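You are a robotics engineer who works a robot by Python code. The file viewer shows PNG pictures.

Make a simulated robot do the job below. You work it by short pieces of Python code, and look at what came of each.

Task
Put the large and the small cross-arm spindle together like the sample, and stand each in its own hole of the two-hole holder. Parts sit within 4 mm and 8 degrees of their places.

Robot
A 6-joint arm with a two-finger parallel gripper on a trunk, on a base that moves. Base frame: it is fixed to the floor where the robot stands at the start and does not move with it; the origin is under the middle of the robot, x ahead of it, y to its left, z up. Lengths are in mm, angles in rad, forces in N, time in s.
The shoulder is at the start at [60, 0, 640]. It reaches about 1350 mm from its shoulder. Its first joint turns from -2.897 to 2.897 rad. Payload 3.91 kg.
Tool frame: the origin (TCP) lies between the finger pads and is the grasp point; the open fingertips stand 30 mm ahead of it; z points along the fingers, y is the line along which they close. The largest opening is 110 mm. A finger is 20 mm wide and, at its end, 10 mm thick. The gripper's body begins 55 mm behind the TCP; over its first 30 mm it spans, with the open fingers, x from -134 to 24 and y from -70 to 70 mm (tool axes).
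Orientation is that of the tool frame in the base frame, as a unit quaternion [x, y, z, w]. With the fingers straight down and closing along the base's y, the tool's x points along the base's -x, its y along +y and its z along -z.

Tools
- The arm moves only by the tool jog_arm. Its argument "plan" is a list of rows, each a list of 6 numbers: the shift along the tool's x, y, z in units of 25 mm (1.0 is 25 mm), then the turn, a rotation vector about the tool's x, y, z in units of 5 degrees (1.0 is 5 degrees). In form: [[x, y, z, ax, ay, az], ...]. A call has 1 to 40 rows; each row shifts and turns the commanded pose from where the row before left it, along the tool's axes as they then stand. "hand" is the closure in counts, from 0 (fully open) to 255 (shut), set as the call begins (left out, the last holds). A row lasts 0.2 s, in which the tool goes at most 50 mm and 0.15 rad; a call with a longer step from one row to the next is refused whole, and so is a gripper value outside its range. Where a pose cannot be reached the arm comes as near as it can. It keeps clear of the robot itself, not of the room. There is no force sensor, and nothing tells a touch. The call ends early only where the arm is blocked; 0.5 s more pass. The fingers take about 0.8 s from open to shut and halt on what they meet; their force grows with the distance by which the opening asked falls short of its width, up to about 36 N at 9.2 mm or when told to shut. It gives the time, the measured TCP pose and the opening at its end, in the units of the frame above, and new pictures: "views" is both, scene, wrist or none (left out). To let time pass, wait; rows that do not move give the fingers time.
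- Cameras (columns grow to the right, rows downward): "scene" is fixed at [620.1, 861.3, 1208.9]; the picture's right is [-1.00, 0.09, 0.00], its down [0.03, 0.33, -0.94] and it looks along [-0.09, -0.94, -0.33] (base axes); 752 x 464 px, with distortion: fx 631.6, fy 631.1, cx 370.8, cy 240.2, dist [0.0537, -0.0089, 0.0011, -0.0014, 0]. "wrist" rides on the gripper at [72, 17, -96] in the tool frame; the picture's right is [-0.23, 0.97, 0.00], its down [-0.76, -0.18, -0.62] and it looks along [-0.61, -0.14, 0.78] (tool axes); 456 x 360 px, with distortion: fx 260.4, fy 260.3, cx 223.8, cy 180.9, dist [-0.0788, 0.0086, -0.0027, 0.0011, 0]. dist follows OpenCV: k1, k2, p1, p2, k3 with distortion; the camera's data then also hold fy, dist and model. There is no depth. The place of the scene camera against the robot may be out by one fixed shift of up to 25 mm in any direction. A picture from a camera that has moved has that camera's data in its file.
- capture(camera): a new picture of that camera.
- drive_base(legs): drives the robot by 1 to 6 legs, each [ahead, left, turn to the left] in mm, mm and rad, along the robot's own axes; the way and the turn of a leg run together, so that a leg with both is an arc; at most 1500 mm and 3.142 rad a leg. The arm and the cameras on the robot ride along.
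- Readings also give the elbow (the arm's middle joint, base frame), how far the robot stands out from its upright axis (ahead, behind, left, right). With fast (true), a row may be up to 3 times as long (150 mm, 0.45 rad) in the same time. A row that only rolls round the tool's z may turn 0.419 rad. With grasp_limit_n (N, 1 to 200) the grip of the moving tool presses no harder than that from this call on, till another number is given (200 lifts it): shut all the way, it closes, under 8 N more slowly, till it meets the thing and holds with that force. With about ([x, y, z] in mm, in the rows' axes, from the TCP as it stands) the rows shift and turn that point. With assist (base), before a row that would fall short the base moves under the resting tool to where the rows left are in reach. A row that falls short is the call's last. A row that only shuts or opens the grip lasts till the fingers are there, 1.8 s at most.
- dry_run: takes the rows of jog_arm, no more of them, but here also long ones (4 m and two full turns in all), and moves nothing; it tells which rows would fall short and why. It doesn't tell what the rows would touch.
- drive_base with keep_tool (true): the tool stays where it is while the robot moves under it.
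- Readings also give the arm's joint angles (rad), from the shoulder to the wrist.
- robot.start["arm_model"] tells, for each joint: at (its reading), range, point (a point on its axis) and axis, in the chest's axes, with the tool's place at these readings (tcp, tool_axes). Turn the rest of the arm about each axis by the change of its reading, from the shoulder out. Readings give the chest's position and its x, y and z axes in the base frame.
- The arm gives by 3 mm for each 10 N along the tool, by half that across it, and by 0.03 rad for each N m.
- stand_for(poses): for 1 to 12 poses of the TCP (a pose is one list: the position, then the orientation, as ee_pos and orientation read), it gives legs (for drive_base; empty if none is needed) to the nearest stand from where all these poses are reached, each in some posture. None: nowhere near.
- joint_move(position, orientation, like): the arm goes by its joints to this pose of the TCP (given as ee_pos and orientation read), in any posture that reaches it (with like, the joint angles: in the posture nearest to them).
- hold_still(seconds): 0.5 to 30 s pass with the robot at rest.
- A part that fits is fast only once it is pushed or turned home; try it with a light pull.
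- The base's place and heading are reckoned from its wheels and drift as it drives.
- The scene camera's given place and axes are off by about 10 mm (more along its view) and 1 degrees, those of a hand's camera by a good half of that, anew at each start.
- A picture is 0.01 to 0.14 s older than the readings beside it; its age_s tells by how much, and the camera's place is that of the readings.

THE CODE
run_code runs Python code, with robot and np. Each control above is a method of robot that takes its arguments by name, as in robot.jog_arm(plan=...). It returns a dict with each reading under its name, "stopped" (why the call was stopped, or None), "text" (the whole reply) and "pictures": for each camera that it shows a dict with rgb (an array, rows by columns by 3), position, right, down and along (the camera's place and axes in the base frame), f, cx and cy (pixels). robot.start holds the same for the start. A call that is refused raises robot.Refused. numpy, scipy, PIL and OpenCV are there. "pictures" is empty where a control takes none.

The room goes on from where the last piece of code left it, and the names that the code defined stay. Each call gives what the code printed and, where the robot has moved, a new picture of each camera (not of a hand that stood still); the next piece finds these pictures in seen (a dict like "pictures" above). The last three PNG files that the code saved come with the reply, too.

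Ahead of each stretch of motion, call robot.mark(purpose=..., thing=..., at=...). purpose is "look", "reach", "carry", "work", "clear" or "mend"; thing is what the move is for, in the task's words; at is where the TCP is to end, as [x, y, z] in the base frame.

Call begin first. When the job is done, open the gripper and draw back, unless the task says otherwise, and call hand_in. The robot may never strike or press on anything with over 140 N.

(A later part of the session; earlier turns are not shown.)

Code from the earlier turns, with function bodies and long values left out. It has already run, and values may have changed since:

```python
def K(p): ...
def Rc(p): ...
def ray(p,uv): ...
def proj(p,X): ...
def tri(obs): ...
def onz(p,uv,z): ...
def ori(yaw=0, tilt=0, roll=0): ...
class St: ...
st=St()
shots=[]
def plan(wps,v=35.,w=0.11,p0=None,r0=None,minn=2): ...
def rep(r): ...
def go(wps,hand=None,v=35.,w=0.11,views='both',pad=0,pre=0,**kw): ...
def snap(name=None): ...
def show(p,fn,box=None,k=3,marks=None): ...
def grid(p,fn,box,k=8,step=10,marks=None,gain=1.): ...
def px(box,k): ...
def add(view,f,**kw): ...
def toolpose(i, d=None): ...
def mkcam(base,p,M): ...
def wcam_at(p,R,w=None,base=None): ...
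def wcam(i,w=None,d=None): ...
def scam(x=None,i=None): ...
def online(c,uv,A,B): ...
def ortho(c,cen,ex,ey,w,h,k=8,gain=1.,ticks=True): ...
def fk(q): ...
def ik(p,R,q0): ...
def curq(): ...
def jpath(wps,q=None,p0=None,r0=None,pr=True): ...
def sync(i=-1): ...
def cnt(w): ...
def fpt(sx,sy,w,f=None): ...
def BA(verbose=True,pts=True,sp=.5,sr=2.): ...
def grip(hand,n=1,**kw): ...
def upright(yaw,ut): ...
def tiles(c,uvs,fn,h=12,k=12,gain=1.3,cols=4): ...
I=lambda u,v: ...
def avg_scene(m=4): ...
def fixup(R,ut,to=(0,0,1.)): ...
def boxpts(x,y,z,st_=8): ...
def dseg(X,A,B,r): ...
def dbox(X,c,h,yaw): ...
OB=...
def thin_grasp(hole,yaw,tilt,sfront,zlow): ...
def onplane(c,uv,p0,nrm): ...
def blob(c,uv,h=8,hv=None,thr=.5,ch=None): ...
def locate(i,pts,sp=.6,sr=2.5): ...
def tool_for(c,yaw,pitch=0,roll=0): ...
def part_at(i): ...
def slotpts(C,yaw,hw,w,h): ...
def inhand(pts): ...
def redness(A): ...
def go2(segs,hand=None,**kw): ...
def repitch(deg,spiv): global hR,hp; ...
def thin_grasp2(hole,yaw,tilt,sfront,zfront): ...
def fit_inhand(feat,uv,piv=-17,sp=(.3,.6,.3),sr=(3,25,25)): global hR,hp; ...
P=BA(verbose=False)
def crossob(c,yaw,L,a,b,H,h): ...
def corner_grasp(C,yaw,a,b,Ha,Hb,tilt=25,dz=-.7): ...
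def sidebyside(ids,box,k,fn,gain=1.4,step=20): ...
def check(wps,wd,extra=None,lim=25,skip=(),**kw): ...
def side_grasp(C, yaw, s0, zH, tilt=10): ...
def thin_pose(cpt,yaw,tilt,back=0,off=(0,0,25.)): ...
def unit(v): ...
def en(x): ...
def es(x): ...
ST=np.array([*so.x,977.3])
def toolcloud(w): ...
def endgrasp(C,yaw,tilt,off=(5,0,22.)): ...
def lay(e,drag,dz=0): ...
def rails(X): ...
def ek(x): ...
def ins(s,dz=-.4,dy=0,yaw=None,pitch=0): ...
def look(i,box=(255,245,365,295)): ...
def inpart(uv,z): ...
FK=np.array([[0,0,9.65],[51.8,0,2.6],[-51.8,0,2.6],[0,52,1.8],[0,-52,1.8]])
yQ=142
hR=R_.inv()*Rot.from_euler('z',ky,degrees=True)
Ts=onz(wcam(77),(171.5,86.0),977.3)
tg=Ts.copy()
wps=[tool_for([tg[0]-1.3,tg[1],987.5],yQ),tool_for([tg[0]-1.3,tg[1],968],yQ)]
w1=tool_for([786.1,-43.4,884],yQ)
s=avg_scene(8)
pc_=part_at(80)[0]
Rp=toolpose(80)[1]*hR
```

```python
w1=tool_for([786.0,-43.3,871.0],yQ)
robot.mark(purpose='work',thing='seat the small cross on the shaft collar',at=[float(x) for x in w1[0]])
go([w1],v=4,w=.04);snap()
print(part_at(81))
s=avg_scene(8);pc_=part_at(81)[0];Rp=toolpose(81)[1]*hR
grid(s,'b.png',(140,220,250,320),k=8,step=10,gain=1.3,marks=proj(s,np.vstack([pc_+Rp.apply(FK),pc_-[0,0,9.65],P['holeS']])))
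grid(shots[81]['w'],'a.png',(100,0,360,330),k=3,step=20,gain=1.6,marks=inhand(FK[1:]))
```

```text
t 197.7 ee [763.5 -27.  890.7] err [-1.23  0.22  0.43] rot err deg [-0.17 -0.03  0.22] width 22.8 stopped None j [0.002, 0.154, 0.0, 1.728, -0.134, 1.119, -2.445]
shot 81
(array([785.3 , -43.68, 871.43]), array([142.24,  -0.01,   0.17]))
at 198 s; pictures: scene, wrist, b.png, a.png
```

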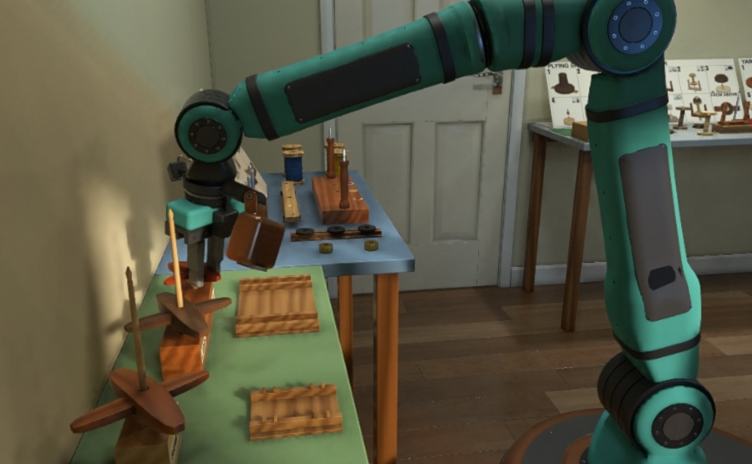

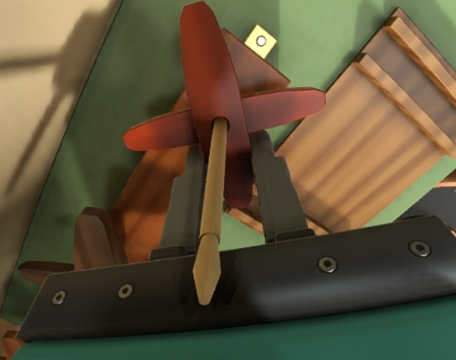

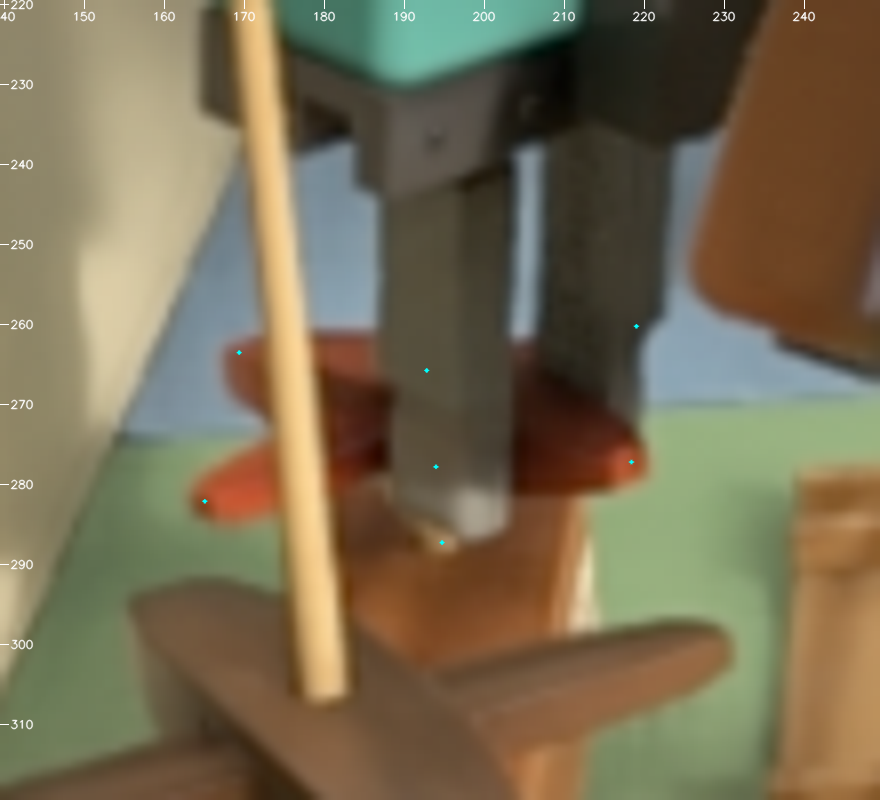

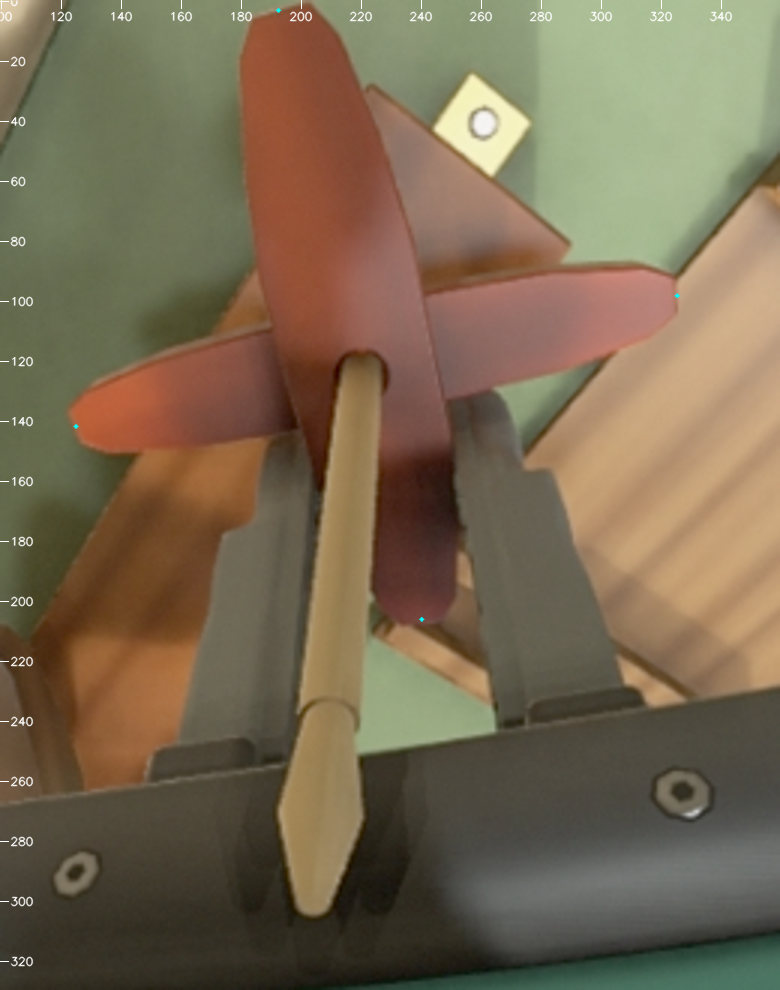

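```python
for i,uv in ((59,(238.3,198.0)),(60,(247,228.5)),(58,(245.6,205.8))):
    o,d=ray(wcam(i),uv);t=(785.6-o[0])/d[0];print(i,o+d*t)
print(onplane(wcam(59),(235.5,176),(785.6,0,0),(1,0,0)))
sync(81)
up=(st.p+[-2,1.5,50],st.R)
OB['red']=crossob([785.5,-43.7,871.4],yQ-90,52,12,8.8,9.7,4.2)
end=(np.array([640,-10,1040.]),ori(100,0))
wps=[up,(np.array([735,-15,995.]),ori(138,-8)),end]
check(wps,38,lim=30);jpath(wps)
```

```text
59 [785.6 -44.5 863.8]
60 [785.6  -43.17 863.96]
58 [785.6  -45.26 864.3 ]
[785.6  -43.49 847.01]
12 rows {('fing', 'holder'): (26.0, 0), ('fing', 'Sstand'): (19.1, 0), ('fing', 'red'): (2.6, 0), ('rail', 'Sstand'): (13.8, 0), ('body', 'Sstand'): (17.2, 0)}
12 end [ 0.02 -0.02  1.66 -0.    1.51 -1.76] min [-0.01 -0.02  1.6  -0.13  1.12 -2.46] max [ 0.02  0.16  1.73 -0.    1.51 -1.76] step [0.01 0.03 0.04 0.02 0.07 0.09]
at 198 s; pictures: none, as the robot has not moved
```

```python
end=(np.array([690,-15,1045.]),ori(yQ,-8))
wps=[up,(np.array([745,-20,1000.]),ori(yQ,-9)),end]
check(wps,40,lim=30)
robot.mark(purpose='clear',thing='small spindle',at=[float(x) for x in end[0]])
grip(cnt(40),n=2)
go(wps,v=25,w=.08);snap()
s=avg_scene(8)
grid(s,'b.png',(60,190,260,464),k=4,step=20,gain=1.3)
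grid(shots[82]['w'],'a.png',(0,0,260,260),k=4,step=20,gain=1.5)
```

```text
8 rows {('fing', 'holder'): (24.6, 0), ('fing', 'Sstand'): (18.9, 0), ('fing', 'red'): (2.4, 0), ('rail', 'Sstand'): (13.7, 0), ('body', 'Sstand'): (16.8, 0)}
t 198.4 ee [763.8 -25.7 890.1] err [-0.19  1.95 -0.6 ] rot err deg [-0.03 -0.13 -0.02] width 39.6 stopped None j [0.002, 0.154, 0.0, 1.73, -0.136, 1.117, -2.445]
t 201.0 ee [ 691.   -14.7 1044.6] err [ 1.   0.3 -0.4] rot err deg [ 0.03 -0.14  0.08] width 39.6 stopped None j [-0.005, 0.014, 0.0, 1.607, -0.089, 1.405, -2.464]
shot 82
at 201 s; pictures: scene, wrist, b.png, a.png
```

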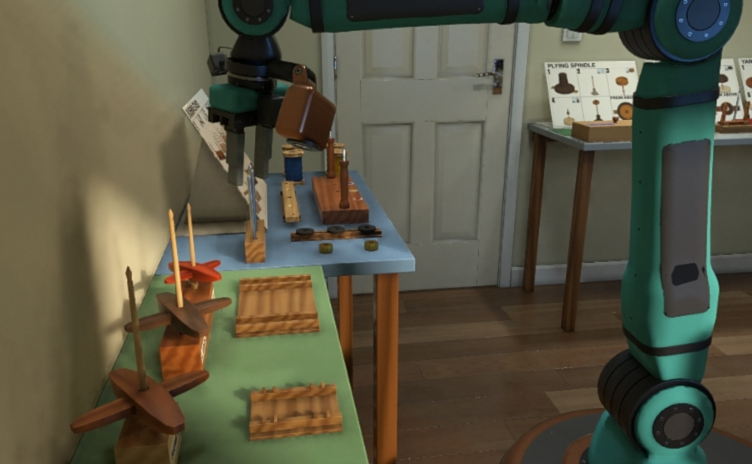

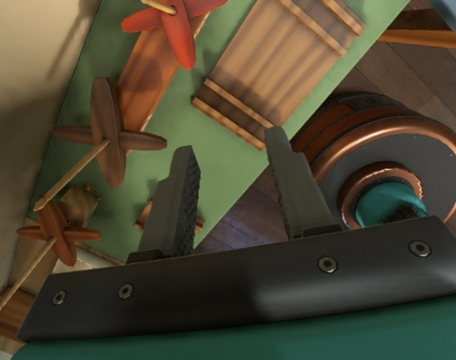

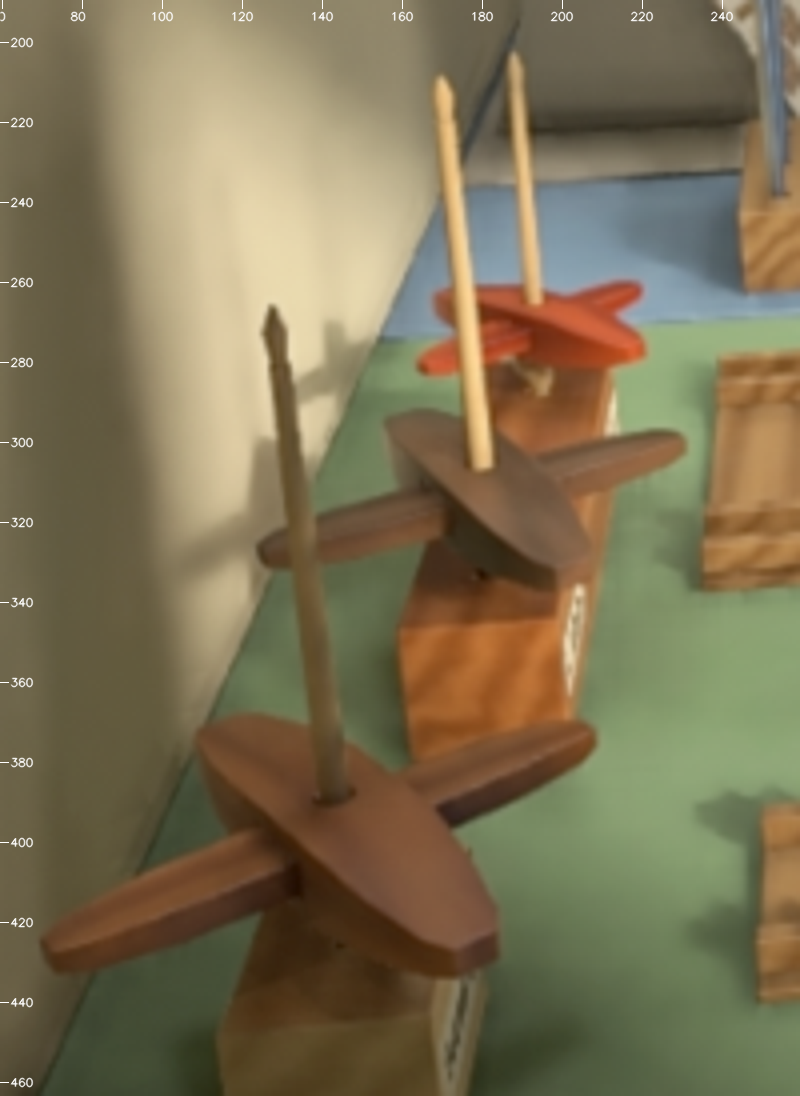

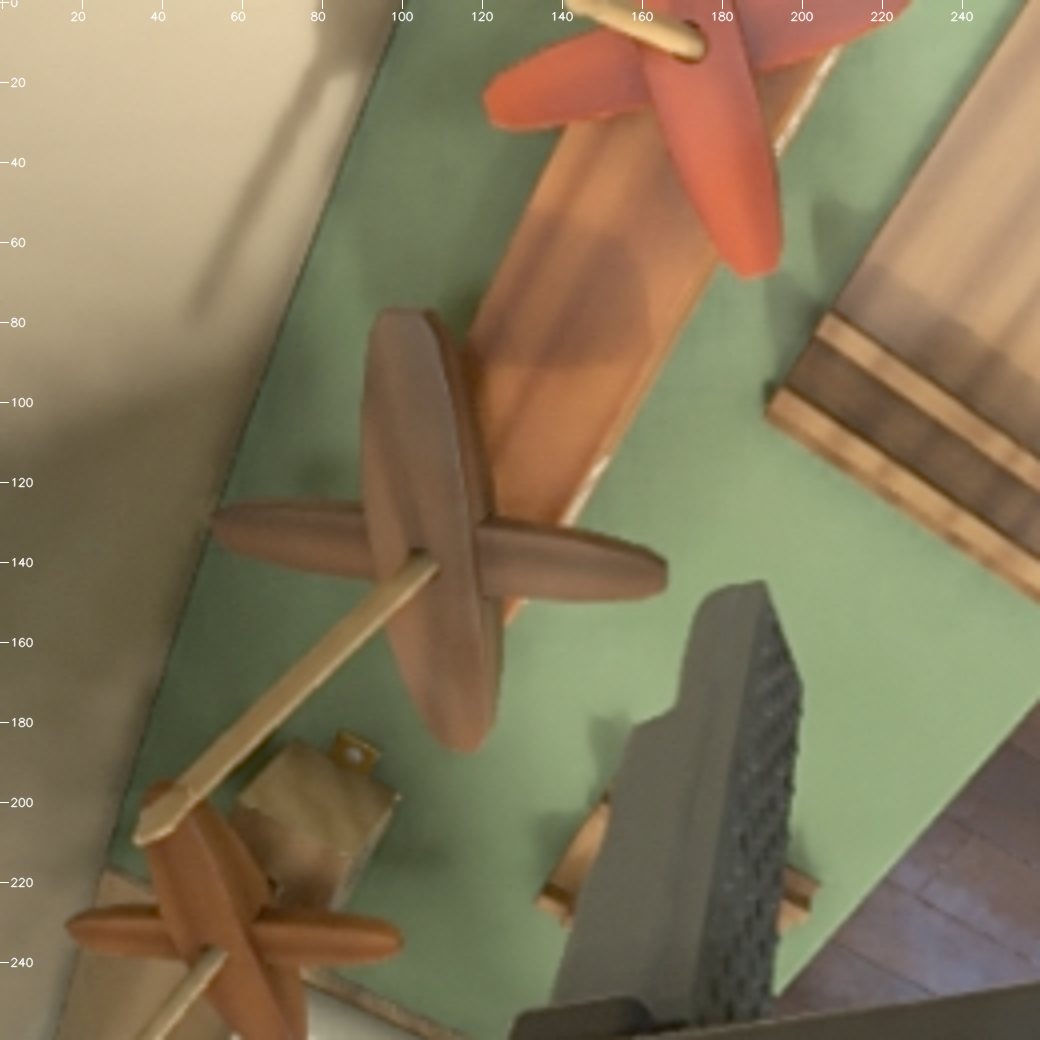

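```python
for nm,uv,y in (('red top face',(193.0,265.2),-43.6),('brown top face',(179.7,305.6),105.5),('sample top face',(143,388.3),300),('small tip',(188.2,202.2),-43.6),('large tip',(169.8,208.2),105.5),('sample tip',(127.6,265.6),300)):
    print(nm,onplane(s,uv,(0,y,0),(0,1,0)))
c=wcam(82)
print('large tip',tri([(c,(34.3,209.3)),(s,(169.8,208.2))]),'brown hole',tri([(c,(105.3,140)),(s,(179.7,305.6))]),'red hole',tri([(c,(172,9.5)),(s,(193.0,265.2))]))
print('brown thin ends',tri([(c,(51.8,130.5)),(s,(125,327.5))]),tri([(c,(166.3,143.5)),(s,(230,300.3))]))
print('red ends',tri([(c,(120.8,26)),(s,(165,280.3))]),tri([(c,(189,68))  ,(s,(219.3,276))]))
A=np.hstack([shots[0]['s']['rgb'][130:464,60:440],s['rgb'][130:464,60:440]]);grid(A,'a.png',(0,0,760,334),k=2,step=100)
```

```text
red top face [784.99 -43.6  882.05]
brown top face [775.16 105.5  884.11]
sample top face [771.7  300.   885.29]
small tip [783.18 -43.6  978.91]
large tip [ 774.76  105.5  1011.84]
sample tip [ 771.56  300.   1012.57]
large tip (array([ 774.36,  108.33, 1012.72]), [0.3, 0.3]) brown hole (array([775.22, 106.91, 884.81]), [0.4, 0.4]) red hole (array([785.37, -44.92, 881.58]), [0.1, 0.1])
brown thin ends (array([833.14, 142.97, 875.47]), [1.0, 1.0]) (array([717.94,  71.84, 873.89]), [0.1, 0.1])
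red ends (array([817.69,  -3.32, 875.75]), [0.5, 0.5]) (array([743.81, -12.54, 875.69]), [0.7, 0.7])
at 201 s; pictures: a.png
```

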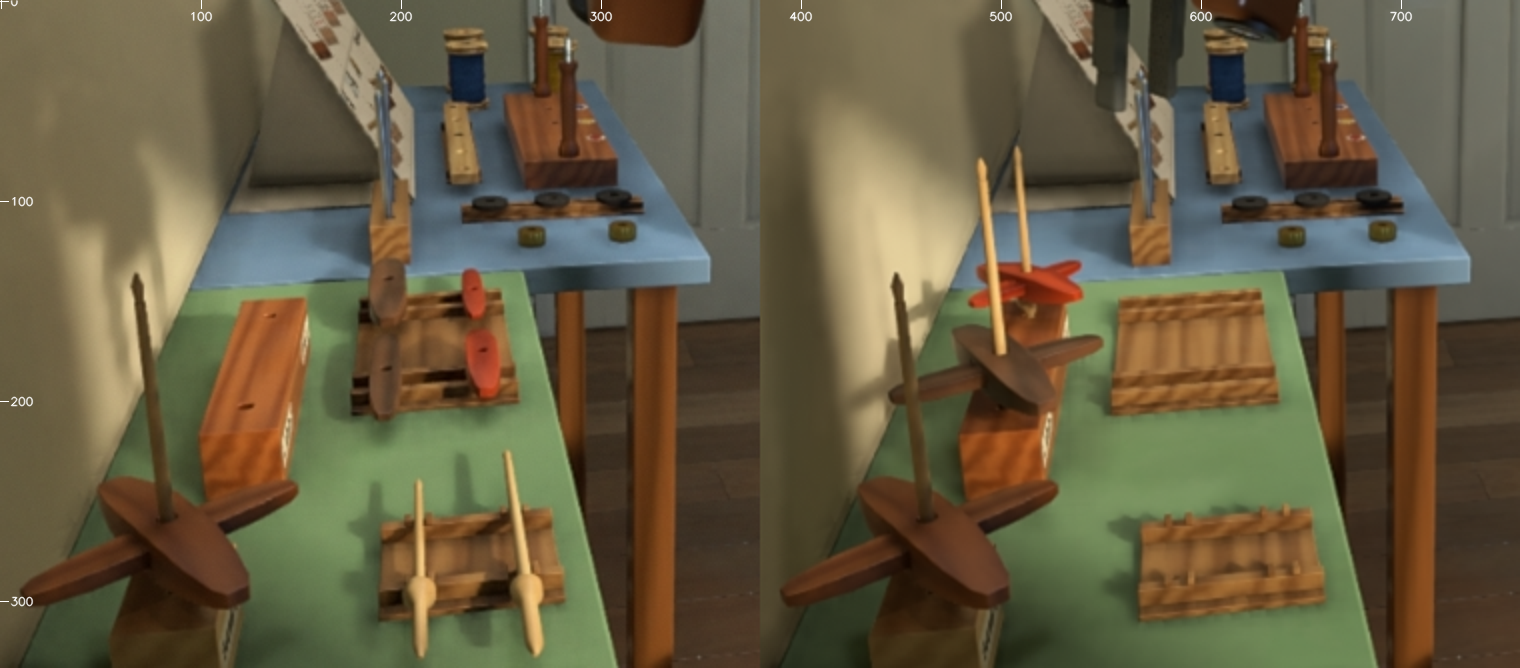

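Request:
hand_in()

```text
Handed in.
```

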